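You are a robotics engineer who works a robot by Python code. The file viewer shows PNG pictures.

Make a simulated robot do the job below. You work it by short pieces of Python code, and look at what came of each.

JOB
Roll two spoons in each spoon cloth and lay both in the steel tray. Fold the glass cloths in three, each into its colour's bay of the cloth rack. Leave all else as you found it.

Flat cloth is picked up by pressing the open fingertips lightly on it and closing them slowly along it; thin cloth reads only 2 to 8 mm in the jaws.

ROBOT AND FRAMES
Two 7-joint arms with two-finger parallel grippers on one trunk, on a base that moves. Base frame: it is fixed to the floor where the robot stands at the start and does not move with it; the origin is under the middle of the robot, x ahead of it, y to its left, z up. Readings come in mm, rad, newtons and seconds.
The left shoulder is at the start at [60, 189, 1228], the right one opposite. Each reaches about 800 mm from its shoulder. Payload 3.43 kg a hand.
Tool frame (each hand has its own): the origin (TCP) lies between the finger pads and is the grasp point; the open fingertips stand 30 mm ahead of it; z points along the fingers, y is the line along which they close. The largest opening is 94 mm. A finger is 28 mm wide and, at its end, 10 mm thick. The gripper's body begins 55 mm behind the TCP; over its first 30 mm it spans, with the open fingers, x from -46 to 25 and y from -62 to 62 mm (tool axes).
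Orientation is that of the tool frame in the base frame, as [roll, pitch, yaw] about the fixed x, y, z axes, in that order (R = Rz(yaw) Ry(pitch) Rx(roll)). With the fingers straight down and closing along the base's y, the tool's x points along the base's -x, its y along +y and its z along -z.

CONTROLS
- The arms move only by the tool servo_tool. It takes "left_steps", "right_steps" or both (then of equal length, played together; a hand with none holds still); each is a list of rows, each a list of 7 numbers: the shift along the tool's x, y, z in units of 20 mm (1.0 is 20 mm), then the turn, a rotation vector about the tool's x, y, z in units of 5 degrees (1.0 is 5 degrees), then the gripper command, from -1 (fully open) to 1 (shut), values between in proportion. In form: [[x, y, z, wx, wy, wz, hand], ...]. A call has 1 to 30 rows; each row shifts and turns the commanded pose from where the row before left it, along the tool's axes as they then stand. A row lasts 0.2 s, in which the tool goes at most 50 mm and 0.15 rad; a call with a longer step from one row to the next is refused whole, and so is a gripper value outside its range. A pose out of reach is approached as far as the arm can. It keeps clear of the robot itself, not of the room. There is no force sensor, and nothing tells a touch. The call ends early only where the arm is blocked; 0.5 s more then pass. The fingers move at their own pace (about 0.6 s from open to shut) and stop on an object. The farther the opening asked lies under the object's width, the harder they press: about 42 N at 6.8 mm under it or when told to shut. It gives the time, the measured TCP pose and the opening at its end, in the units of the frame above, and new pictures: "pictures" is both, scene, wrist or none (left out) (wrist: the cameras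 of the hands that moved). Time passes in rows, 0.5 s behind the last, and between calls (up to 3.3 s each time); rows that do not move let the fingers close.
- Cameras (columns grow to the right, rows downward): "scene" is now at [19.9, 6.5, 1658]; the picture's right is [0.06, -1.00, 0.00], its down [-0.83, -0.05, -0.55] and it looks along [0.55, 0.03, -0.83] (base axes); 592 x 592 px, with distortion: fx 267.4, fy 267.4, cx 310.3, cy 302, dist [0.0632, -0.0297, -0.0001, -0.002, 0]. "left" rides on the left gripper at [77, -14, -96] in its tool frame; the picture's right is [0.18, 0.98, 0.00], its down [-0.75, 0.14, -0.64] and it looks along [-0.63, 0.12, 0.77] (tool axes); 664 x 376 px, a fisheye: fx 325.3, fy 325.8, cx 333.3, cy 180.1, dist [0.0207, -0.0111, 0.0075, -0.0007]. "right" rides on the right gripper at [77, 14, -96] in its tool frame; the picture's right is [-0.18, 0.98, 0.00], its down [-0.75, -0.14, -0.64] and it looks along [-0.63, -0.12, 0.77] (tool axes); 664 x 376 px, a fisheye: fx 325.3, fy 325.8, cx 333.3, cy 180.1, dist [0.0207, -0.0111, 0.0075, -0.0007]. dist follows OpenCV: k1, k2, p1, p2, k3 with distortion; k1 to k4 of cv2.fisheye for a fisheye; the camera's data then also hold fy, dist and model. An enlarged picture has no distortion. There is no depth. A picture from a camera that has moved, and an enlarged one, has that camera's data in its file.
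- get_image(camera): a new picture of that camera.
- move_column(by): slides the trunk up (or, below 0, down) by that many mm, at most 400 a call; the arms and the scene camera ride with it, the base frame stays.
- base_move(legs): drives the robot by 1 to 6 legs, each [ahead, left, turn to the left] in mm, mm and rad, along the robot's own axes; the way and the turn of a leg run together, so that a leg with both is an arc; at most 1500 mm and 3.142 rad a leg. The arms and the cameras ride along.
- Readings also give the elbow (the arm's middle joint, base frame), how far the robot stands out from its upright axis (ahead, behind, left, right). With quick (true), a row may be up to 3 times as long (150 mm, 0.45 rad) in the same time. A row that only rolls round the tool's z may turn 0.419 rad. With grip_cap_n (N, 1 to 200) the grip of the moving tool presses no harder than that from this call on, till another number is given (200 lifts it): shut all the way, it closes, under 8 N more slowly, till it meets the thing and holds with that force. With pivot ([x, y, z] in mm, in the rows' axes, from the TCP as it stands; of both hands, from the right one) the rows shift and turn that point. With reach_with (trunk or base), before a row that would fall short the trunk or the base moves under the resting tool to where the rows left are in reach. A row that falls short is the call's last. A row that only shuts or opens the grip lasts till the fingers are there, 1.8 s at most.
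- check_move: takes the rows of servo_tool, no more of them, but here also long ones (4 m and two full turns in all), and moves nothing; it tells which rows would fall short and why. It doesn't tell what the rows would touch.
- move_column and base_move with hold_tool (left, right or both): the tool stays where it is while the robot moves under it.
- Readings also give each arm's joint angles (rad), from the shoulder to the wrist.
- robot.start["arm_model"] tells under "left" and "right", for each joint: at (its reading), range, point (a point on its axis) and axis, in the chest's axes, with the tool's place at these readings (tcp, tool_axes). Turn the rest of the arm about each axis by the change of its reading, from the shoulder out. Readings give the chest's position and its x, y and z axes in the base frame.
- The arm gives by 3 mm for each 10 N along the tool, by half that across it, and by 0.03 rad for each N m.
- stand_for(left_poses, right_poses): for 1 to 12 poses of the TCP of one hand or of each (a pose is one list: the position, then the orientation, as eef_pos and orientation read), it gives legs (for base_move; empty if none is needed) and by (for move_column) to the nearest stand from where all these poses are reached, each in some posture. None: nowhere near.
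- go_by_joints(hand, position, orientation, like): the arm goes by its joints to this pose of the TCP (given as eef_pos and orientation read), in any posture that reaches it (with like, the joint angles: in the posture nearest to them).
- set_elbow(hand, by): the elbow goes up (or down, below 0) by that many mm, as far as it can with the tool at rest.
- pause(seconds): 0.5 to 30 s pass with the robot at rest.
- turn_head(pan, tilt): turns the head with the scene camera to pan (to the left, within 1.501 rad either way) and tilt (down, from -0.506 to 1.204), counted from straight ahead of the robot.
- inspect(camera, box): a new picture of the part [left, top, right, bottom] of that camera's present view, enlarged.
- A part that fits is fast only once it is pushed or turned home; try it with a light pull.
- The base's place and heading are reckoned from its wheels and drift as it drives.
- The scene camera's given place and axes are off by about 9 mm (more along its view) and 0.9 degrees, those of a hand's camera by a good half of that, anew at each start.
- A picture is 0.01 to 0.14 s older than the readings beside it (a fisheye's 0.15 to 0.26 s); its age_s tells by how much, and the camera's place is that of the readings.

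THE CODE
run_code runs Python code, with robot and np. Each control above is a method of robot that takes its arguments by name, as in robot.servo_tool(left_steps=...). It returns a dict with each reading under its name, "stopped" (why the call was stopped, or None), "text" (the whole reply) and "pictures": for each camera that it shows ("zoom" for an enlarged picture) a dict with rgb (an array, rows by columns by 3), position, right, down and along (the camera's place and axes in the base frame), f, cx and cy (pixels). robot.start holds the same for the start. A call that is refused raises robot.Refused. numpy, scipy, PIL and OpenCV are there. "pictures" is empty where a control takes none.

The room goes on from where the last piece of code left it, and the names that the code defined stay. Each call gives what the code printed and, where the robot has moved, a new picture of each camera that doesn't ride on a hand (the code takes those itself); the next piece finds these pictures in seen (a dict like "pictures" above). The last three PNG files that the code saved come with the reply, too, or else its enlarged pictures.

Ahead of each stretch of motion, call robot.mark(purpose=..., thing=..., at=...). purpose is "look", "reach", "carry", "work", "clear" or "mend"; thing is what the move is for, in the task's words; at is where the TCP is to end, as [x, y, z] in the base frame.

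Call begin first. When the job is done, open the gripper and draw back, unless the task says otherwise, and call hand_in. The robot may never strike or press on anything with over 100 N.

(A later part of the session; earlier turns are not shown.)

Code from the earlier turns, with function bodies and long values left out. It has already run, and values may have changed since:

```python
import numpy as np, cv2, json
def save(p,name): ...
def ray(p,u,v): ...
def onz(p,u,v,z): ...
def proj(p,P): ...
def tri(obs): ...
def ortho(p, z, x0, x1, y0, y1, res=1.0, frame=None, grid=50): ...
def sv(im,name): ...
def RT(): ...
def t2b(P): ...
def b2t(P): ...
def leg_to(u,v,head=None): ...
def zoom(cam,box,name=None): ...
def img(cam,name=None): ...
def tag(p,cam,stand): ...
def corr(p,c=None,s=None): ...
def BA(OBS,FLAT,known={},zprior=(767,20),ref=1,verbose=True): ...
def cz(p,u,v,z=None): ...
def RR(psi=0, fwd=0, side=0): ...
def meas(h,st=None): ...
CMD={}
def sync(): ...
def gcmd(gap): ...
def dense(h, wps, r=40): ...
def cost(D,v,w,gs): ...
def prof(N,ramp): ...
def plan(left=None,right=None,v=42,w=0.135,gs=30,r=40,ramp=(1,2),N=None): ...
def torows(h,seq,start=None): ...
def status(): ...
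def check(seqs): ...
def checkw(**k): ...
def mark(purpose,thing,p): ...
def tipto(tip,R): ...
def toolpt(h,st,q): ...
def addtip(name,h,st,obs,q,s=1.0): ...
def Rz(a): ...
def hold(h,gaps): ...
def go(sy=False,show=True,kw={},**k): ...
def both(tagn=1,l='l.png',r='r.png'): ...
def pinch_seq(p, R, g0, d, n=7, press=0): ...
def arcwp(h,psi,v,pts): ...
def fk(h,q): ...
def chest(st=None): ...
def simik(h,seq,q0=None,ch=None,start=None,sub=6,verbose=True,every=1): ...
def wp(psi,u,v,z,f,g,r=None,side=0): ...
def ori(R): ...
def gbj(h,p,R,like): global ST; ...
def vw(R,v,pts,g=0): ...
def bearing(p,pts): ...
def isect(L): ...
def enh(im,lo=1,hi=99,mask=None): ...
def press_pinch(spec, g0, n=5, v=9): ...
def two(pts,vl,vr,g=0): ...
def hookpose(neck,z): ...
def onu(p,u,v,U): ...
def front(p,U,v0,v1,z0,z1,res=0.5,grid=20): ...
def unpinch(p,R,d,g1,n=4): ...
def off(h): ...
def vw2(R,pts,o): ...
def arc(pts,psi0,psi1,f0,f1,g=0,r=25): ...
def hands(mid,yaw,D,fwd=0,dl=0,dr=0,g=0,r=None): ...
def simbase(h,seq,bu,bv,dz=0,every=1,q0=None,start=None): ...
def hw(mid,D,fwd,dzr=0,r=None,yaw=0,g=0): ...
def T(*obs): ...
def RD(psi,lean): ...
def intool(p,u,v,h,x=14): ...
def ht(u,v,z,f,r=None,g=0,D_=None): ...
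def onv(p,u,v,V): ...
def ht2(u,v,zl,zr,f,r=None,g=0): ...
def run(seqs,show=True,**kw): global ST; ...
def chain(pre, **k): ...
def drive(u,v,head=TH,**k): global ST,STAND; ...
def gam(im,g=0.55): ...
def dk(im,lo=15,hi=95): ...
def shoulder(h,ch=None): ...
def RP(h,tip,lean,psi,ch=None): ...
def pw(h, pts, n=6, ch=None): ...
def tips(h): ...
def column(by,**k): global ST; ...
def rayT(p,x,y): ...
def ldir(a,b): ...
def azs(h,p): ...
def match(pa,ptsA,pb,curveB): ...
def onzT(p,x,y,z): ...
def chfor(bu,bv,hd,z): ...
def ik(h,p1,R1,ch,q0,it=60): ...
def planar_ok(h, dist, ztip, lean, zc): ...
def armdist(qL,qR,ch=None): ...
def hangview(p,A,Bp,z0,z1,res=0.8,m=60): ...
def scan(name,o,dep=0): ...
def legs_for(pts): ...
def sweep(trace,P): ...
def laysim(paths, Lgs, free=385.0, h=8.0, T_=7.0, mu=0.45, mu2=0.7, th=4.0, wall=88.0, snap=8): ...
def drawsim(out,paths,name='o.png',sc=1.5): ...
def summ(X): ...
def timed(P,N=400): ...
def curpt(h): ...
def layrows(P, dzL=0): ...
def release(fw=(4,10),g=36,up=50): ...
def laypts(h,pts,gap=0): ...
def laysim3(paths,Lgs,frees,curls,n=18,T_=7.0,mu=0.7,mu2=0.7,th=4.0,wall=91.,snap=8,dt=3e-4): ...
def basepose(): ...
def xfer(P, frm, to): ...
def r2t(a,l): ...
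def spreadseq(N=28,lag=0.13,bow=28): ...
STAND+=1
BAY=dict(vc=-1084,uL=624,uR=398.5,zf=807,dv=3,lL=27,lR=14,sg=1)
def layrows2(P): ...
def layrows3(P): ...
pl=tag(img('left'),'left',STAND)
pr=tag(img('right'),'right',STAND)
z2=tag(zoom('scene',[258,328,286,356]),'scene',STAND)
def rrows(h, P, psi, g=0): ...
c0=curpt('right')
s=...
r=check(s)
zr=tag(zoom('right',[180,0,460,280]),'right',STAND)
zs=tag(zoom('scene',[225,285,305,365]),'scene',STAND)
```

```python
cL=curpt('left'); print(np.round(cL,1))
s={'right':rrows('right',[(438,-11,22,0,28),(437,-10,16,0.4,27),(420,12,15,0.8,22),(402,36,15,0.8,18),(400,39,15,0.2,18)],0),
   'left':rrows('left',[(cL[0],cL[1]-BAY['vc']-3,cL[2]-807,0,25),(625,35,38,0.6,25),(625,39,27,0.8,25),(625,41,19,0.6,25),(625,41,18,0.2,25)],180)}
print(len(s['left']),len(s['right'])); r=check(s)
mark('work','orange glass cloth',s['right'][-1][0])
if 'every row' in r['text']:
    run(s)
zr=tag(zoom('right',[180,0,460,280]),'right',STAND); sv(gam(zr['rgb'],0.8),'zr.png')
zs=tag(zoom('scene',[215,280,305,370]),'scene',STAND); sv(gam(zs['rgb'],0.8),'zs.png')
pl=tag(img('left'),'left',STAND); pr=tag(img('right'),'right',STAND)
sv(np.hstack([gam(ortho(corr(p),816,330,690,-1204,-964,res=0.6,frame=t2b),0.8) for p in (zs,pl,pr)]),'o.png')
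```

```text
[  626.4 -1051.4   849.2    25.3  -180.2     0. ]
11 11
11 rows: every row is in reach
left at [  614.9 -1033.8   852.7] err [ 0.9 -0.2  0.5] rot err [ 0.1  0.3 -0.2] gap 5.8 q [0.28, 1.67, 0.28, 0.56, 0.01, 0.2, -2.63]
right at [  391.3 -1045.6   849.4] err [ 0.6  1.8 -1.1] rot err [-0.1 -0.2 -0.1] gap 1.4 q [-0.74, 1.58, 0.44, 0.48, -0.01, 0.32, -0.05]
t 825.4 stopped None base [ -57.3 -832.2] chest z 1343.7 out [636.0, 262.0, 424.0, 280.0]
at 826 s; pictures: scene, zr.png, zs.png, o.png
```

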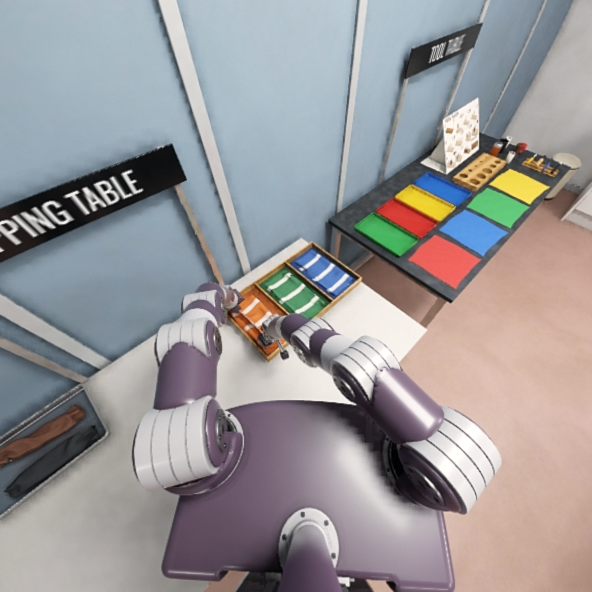

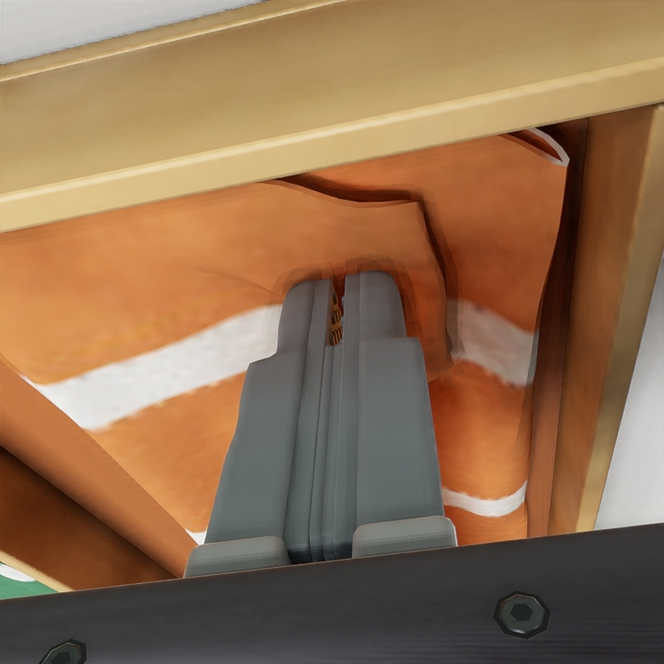

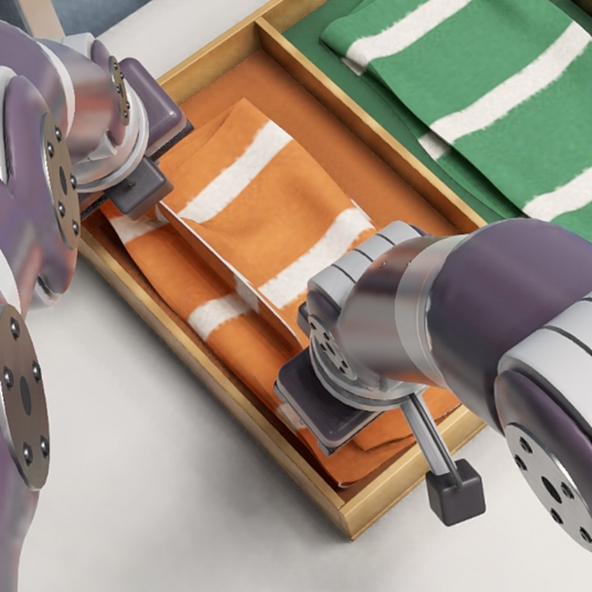

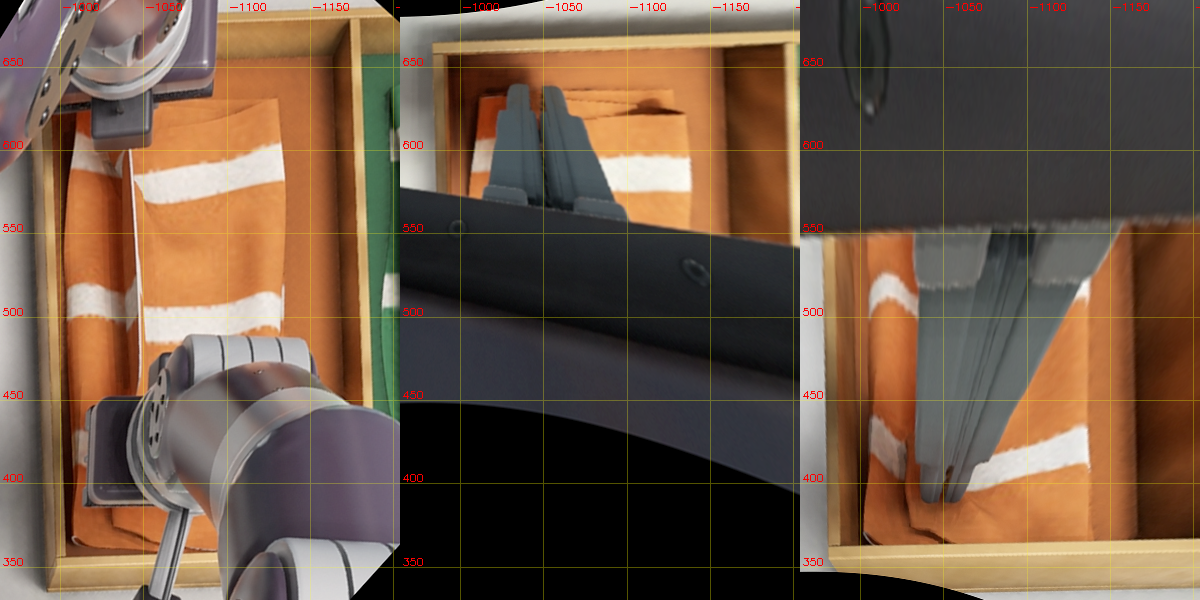

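```python
out={}
for h,f,g in (('left',12,32),('right',2,30)):
    p,R=CMD[h]
    out[h]=[(p+[0,0,1.3*i],R,g*i/4) for i in range(1,5)]+[(p+[0,f*0.5,8],R,g),(p+[0,f,14],R,g),(p+[0,f,28],R,g),(p+[-2,f,55],R,g),(p+[-5,f,80],R,g),(p+[-6,f,90],R,g)]
mark('clear','orange glass cloth',out['left'][-1][0])
run(out)
zs=tag(zoom('scene',[210,265,315,370]),'scene',STAND); sv(gam(zs['rgb'],0.8),'zs.png')
pl=tag(img('left'),'left',STAND); pr=tag(img('right'),'right',STAND); sv(np.hstack([gam(pl['rgb'],0.8),gam(pr['rgb'],0.8)]),'r.png')
sv(np.hstack([gam(ortho(corr(p),816,330,690,-1204,-964,res=0.6,frame=t2b),0.8) for p in (zs,pl,pr)]),'o.png')
```

```text
left at [  608.3 -1021.6   942.2] err [0.3 0.  0. ] rot err [0.3 0.  0.4] gap 31.8 q [0.29, 1.2, 0.5, 0.91, -0.01, 0.09, -2.62]
right at [  385.5 -1044.    939.3] err [ 0.8  1.4 -1.2] rot err [-0.1  0.  -0.2] gap 29.3 q [-0.74, 1.14, 0.66, 0.76, -0.02, 0.27, -0.04]
t 828.8 stopped None base [ -57.4 -832.1] chest z 1343.6 out [631.0, 262.0, 426.0, 279.0]
at 829 s; pictures: scene, zs.png, r.png, o.png
```

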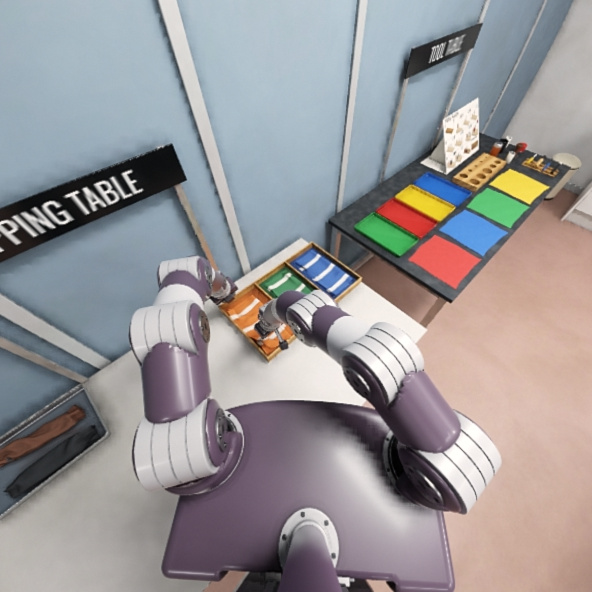

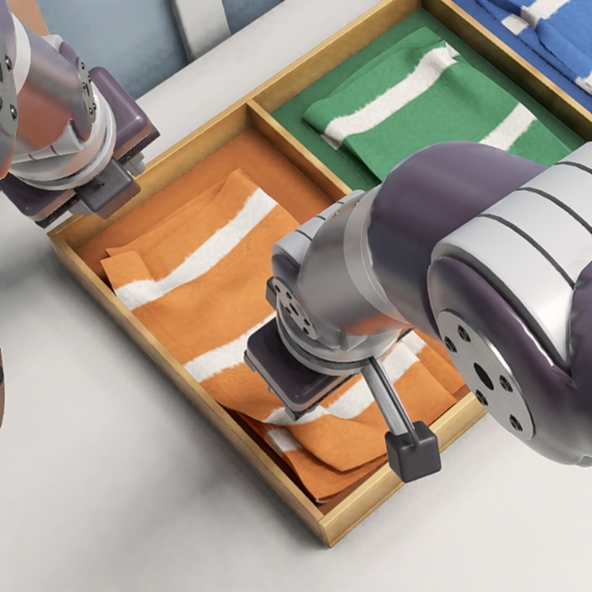

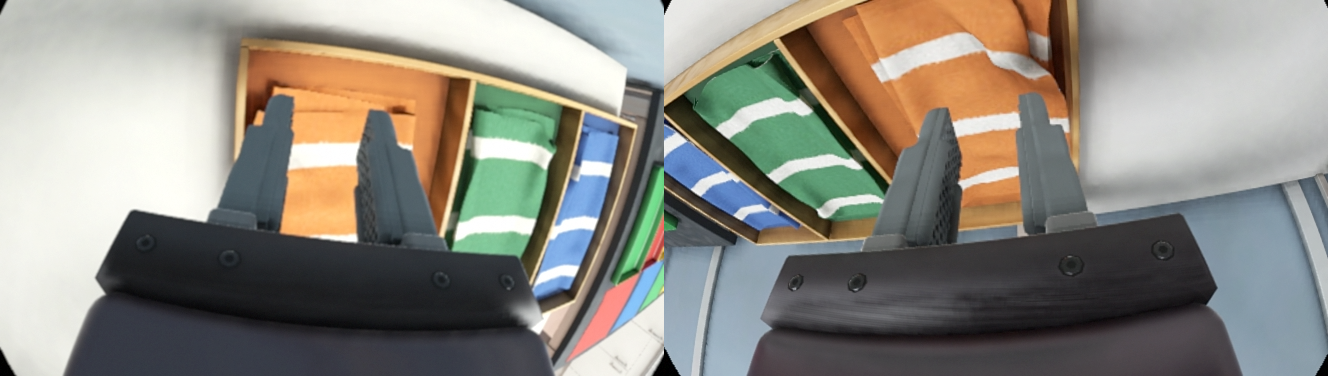

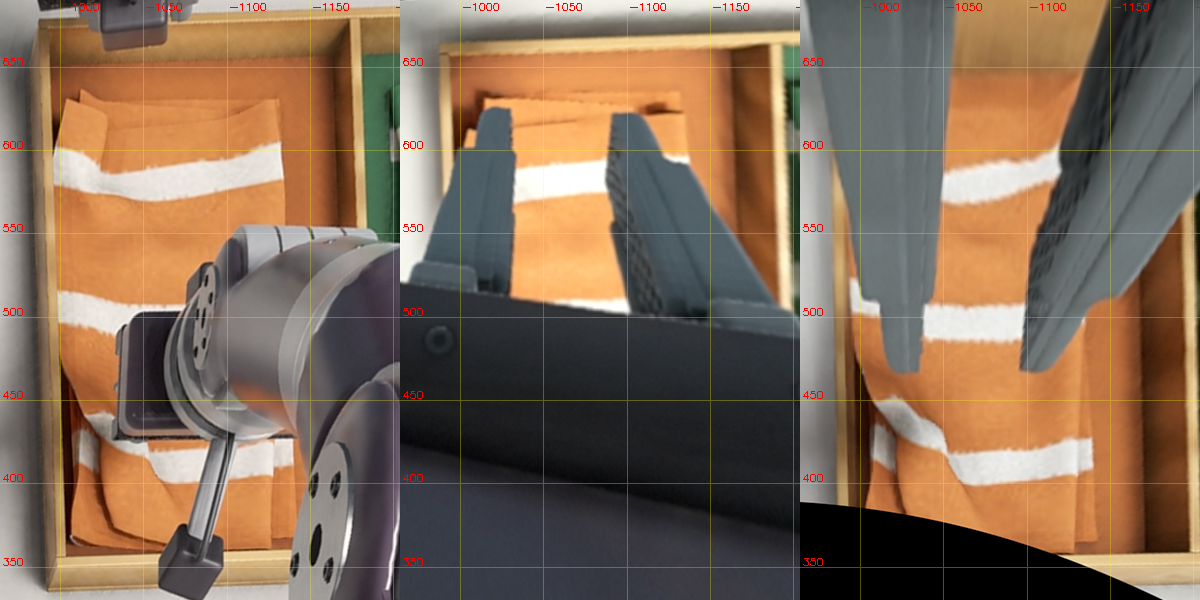

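```python
z1=tag(zoom('scene',[218,298,280,360]),'scene',STAND); sv(gam(z1['rgb'],0.9),'z1.png')
zl=tag(zoom('left',[190,30,330,170]),'left',STAND); sv(gam(zl['rgb'],1.0),'zl.png')
zr=tag(zoom('right',[290,0,480,190]),'right',STAND); sv(gam(zr['rgb'],0.9),'zr.png')
```

```text
at 829 s; pictures: z1.png, zl.png, zr.png
```

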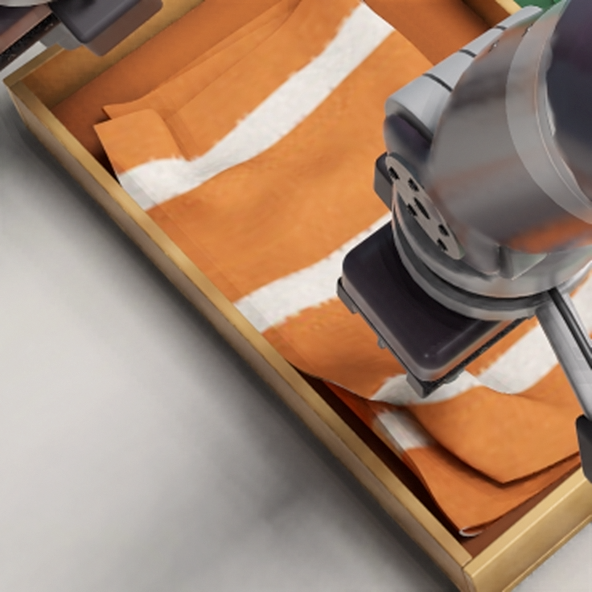

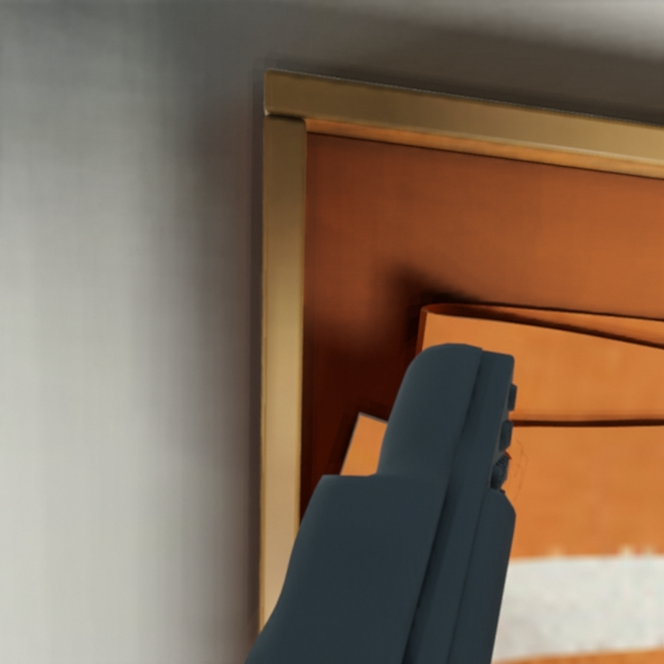

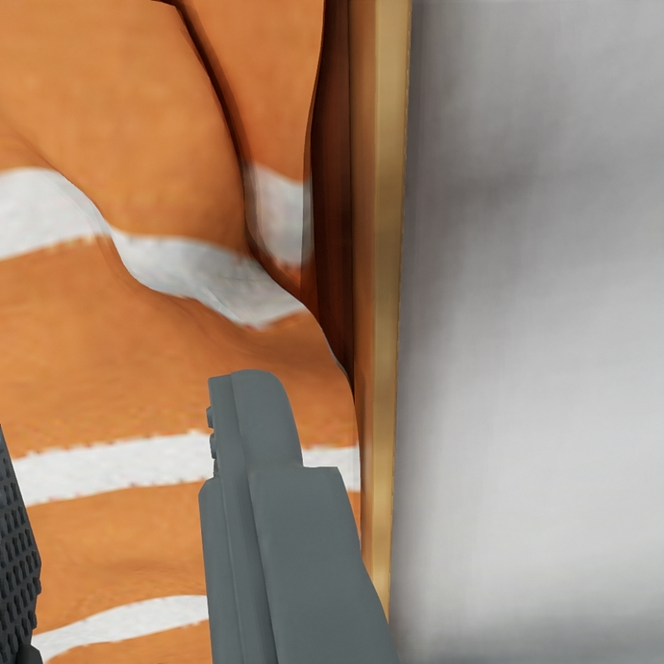

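```python
cl=list(curpt('left')); cl[4]=cl[4]%360-360; cr=list(curpt('right')); print(np.round(cl,1),np.round(cr,1))
L=pw('left',[cl,(560,-980,975,16,-170,50),(420,-850,1030,0,-140,80)],n=6)
Rr=pw('right',[cr,(335,-1085,965,10,0,50),(170,-1230,1020,0,0,80)],n=6)
s=plan(left=L,right=Rr,v=32,ramp=(2,4))
qL=simik('left',s['left'],every=4); qR=simik('right',s['right'],every=4); print(armdist(qL,qR).min()); r=check(s)
mark('clear','glass cloths',L[-1][0])
if 'every row' in r['text']: run(s)
zs=tag(zoom('scene',[205,220,375,390],'zs.png'),'scene',STAND)
sv(ortho(corr(zs),816,310,700,-1580,-960,res=0.55,frame=t2b),'o.png')
zt_=tag(zoom('scene',[0,380,140,520],'zt.png'),'scene',STAND)
```

```text
[  619.  -1028.    915.     25.   -179.9    32. ] [  394. -1046.   912.    18.     0.    30.]
l 0 [602.0, -1017.0, 948.0] [0.29, 1.17, 0.51, 0.95, 0.02, 0.1, -2.63] 
l 4 [539.0, -963.0, 1010.0] [0.33, 0.8, 0.63, 1.3, -0.0, 0.16, -2.43] 
l 8 [459.0, -888.0, 1043.0] [0.41, 0.52, 0.73, 1.63, -0.0, 0.18, -2.2] 
l 12 [420.0, -850.0, 1060.0] [0.47, 0.4, 0.76, 1.77, -0.0, 0.21, -2.11] 
r 0 [378.0, -1050.0, 947.0] [-0.73, 1.1, 0.67, 0.79, -0.0, 0.28, -0.07] 
r 4 [303.0, -1109.0, 1004.0] [-0.59, 0.76, 0.8, 1.08, -0.0, 0.36, -0.21] 
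r 8 [214.0, -1189.0, 1035.0] [-0.34, 0.55, 0.87, 1.28, 0.0, 0.4, -0.46] 
r 12 [170.0, -1230.0, 1050.0] [-0.2, 0.49, 0.87, 1.34, 0.0, 0.45, -0.61] 
208.0
13 rows: every row is in reach
left at [ 420.2 -850.3 1060.9] err [ 0.2 -0.3  0.9] rot err [0.  0.2 0.3] gap 80.2 q [0.48, 0.39, 0.76, 1.77, -0.0, 0.23, -2.1]
right at [  169.2 -1227.1  1050.1] err [-0.8  2.9  0.1] rot err [ 0.  -0.1 -0.4] gap 80.2 q [-0.21, 0.47, 0.9, 1.32, 0.0, 0.46, -0.59]
t 832.4 stopped None base [ -57.4 -832.1] chest z 1343.6 out [490.0, 262.0, 437.0, 266.0]
at 832 s; pictures: scene, zs.png, o.png, zt.png
```

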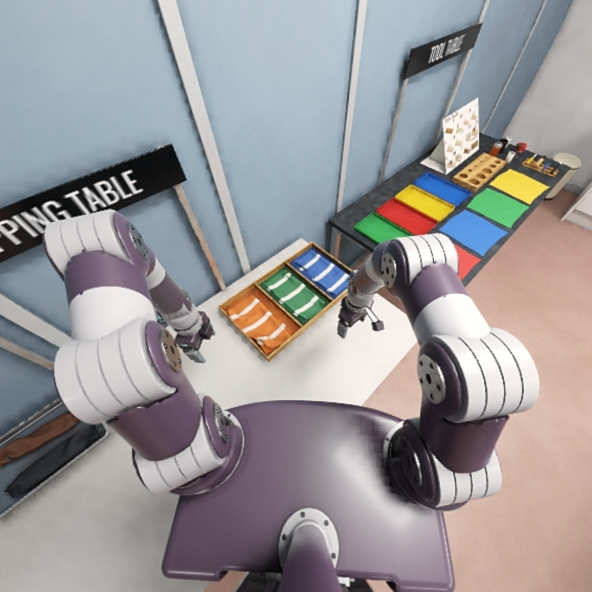

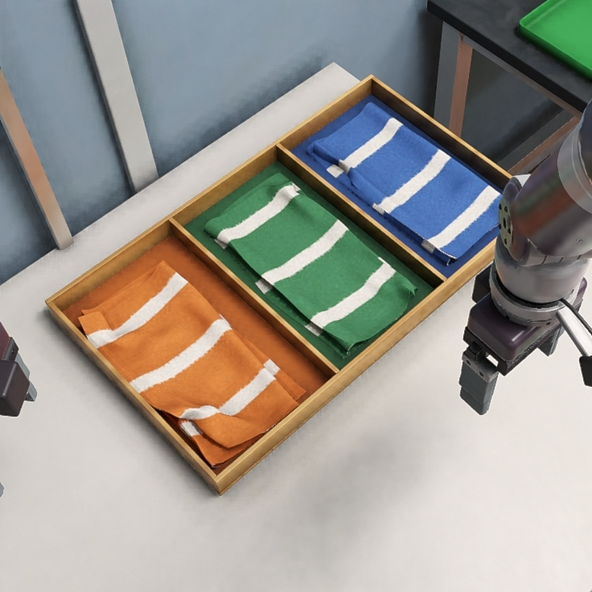

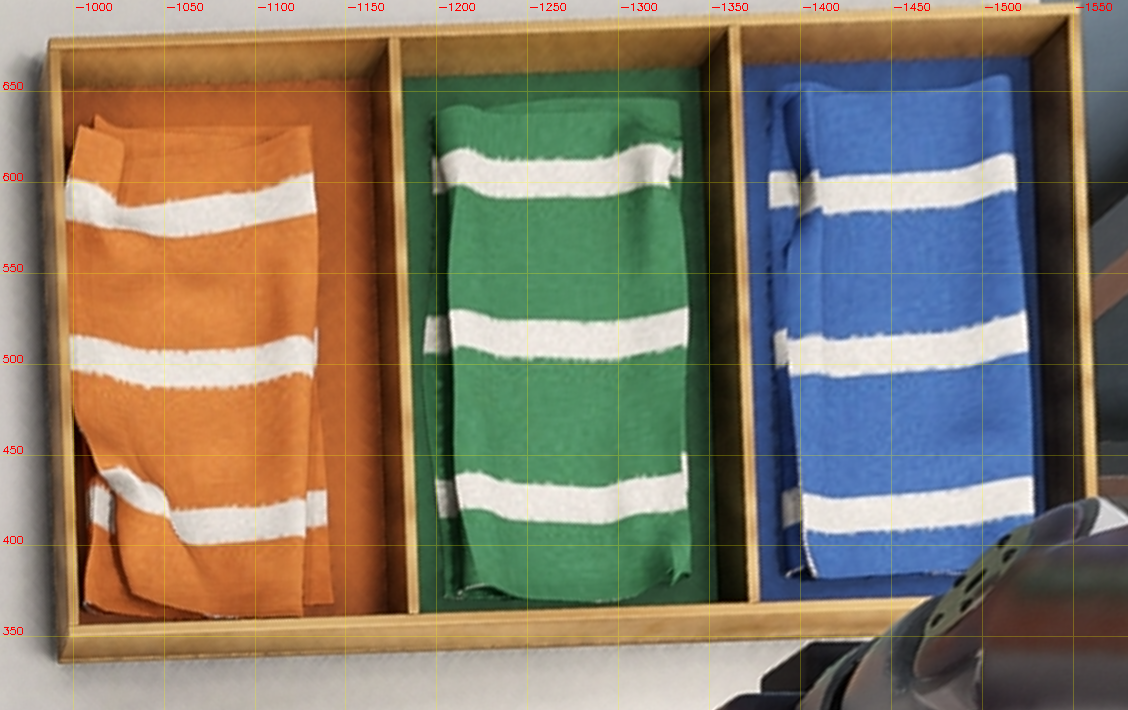

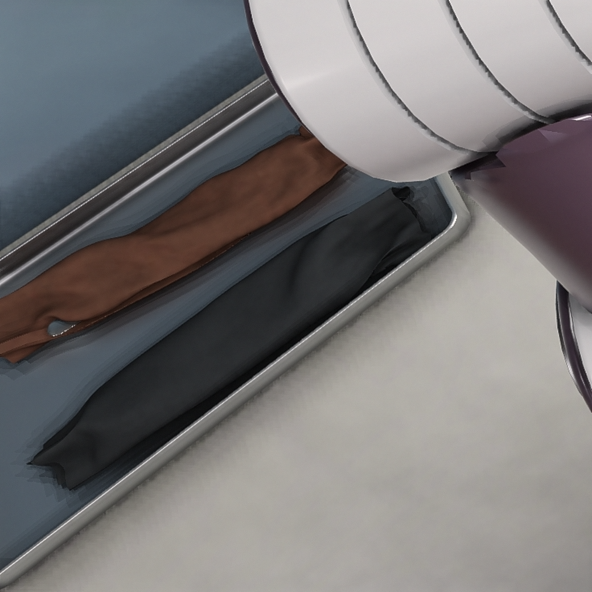

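Request:
hand_in()

```text
Handed in.
```

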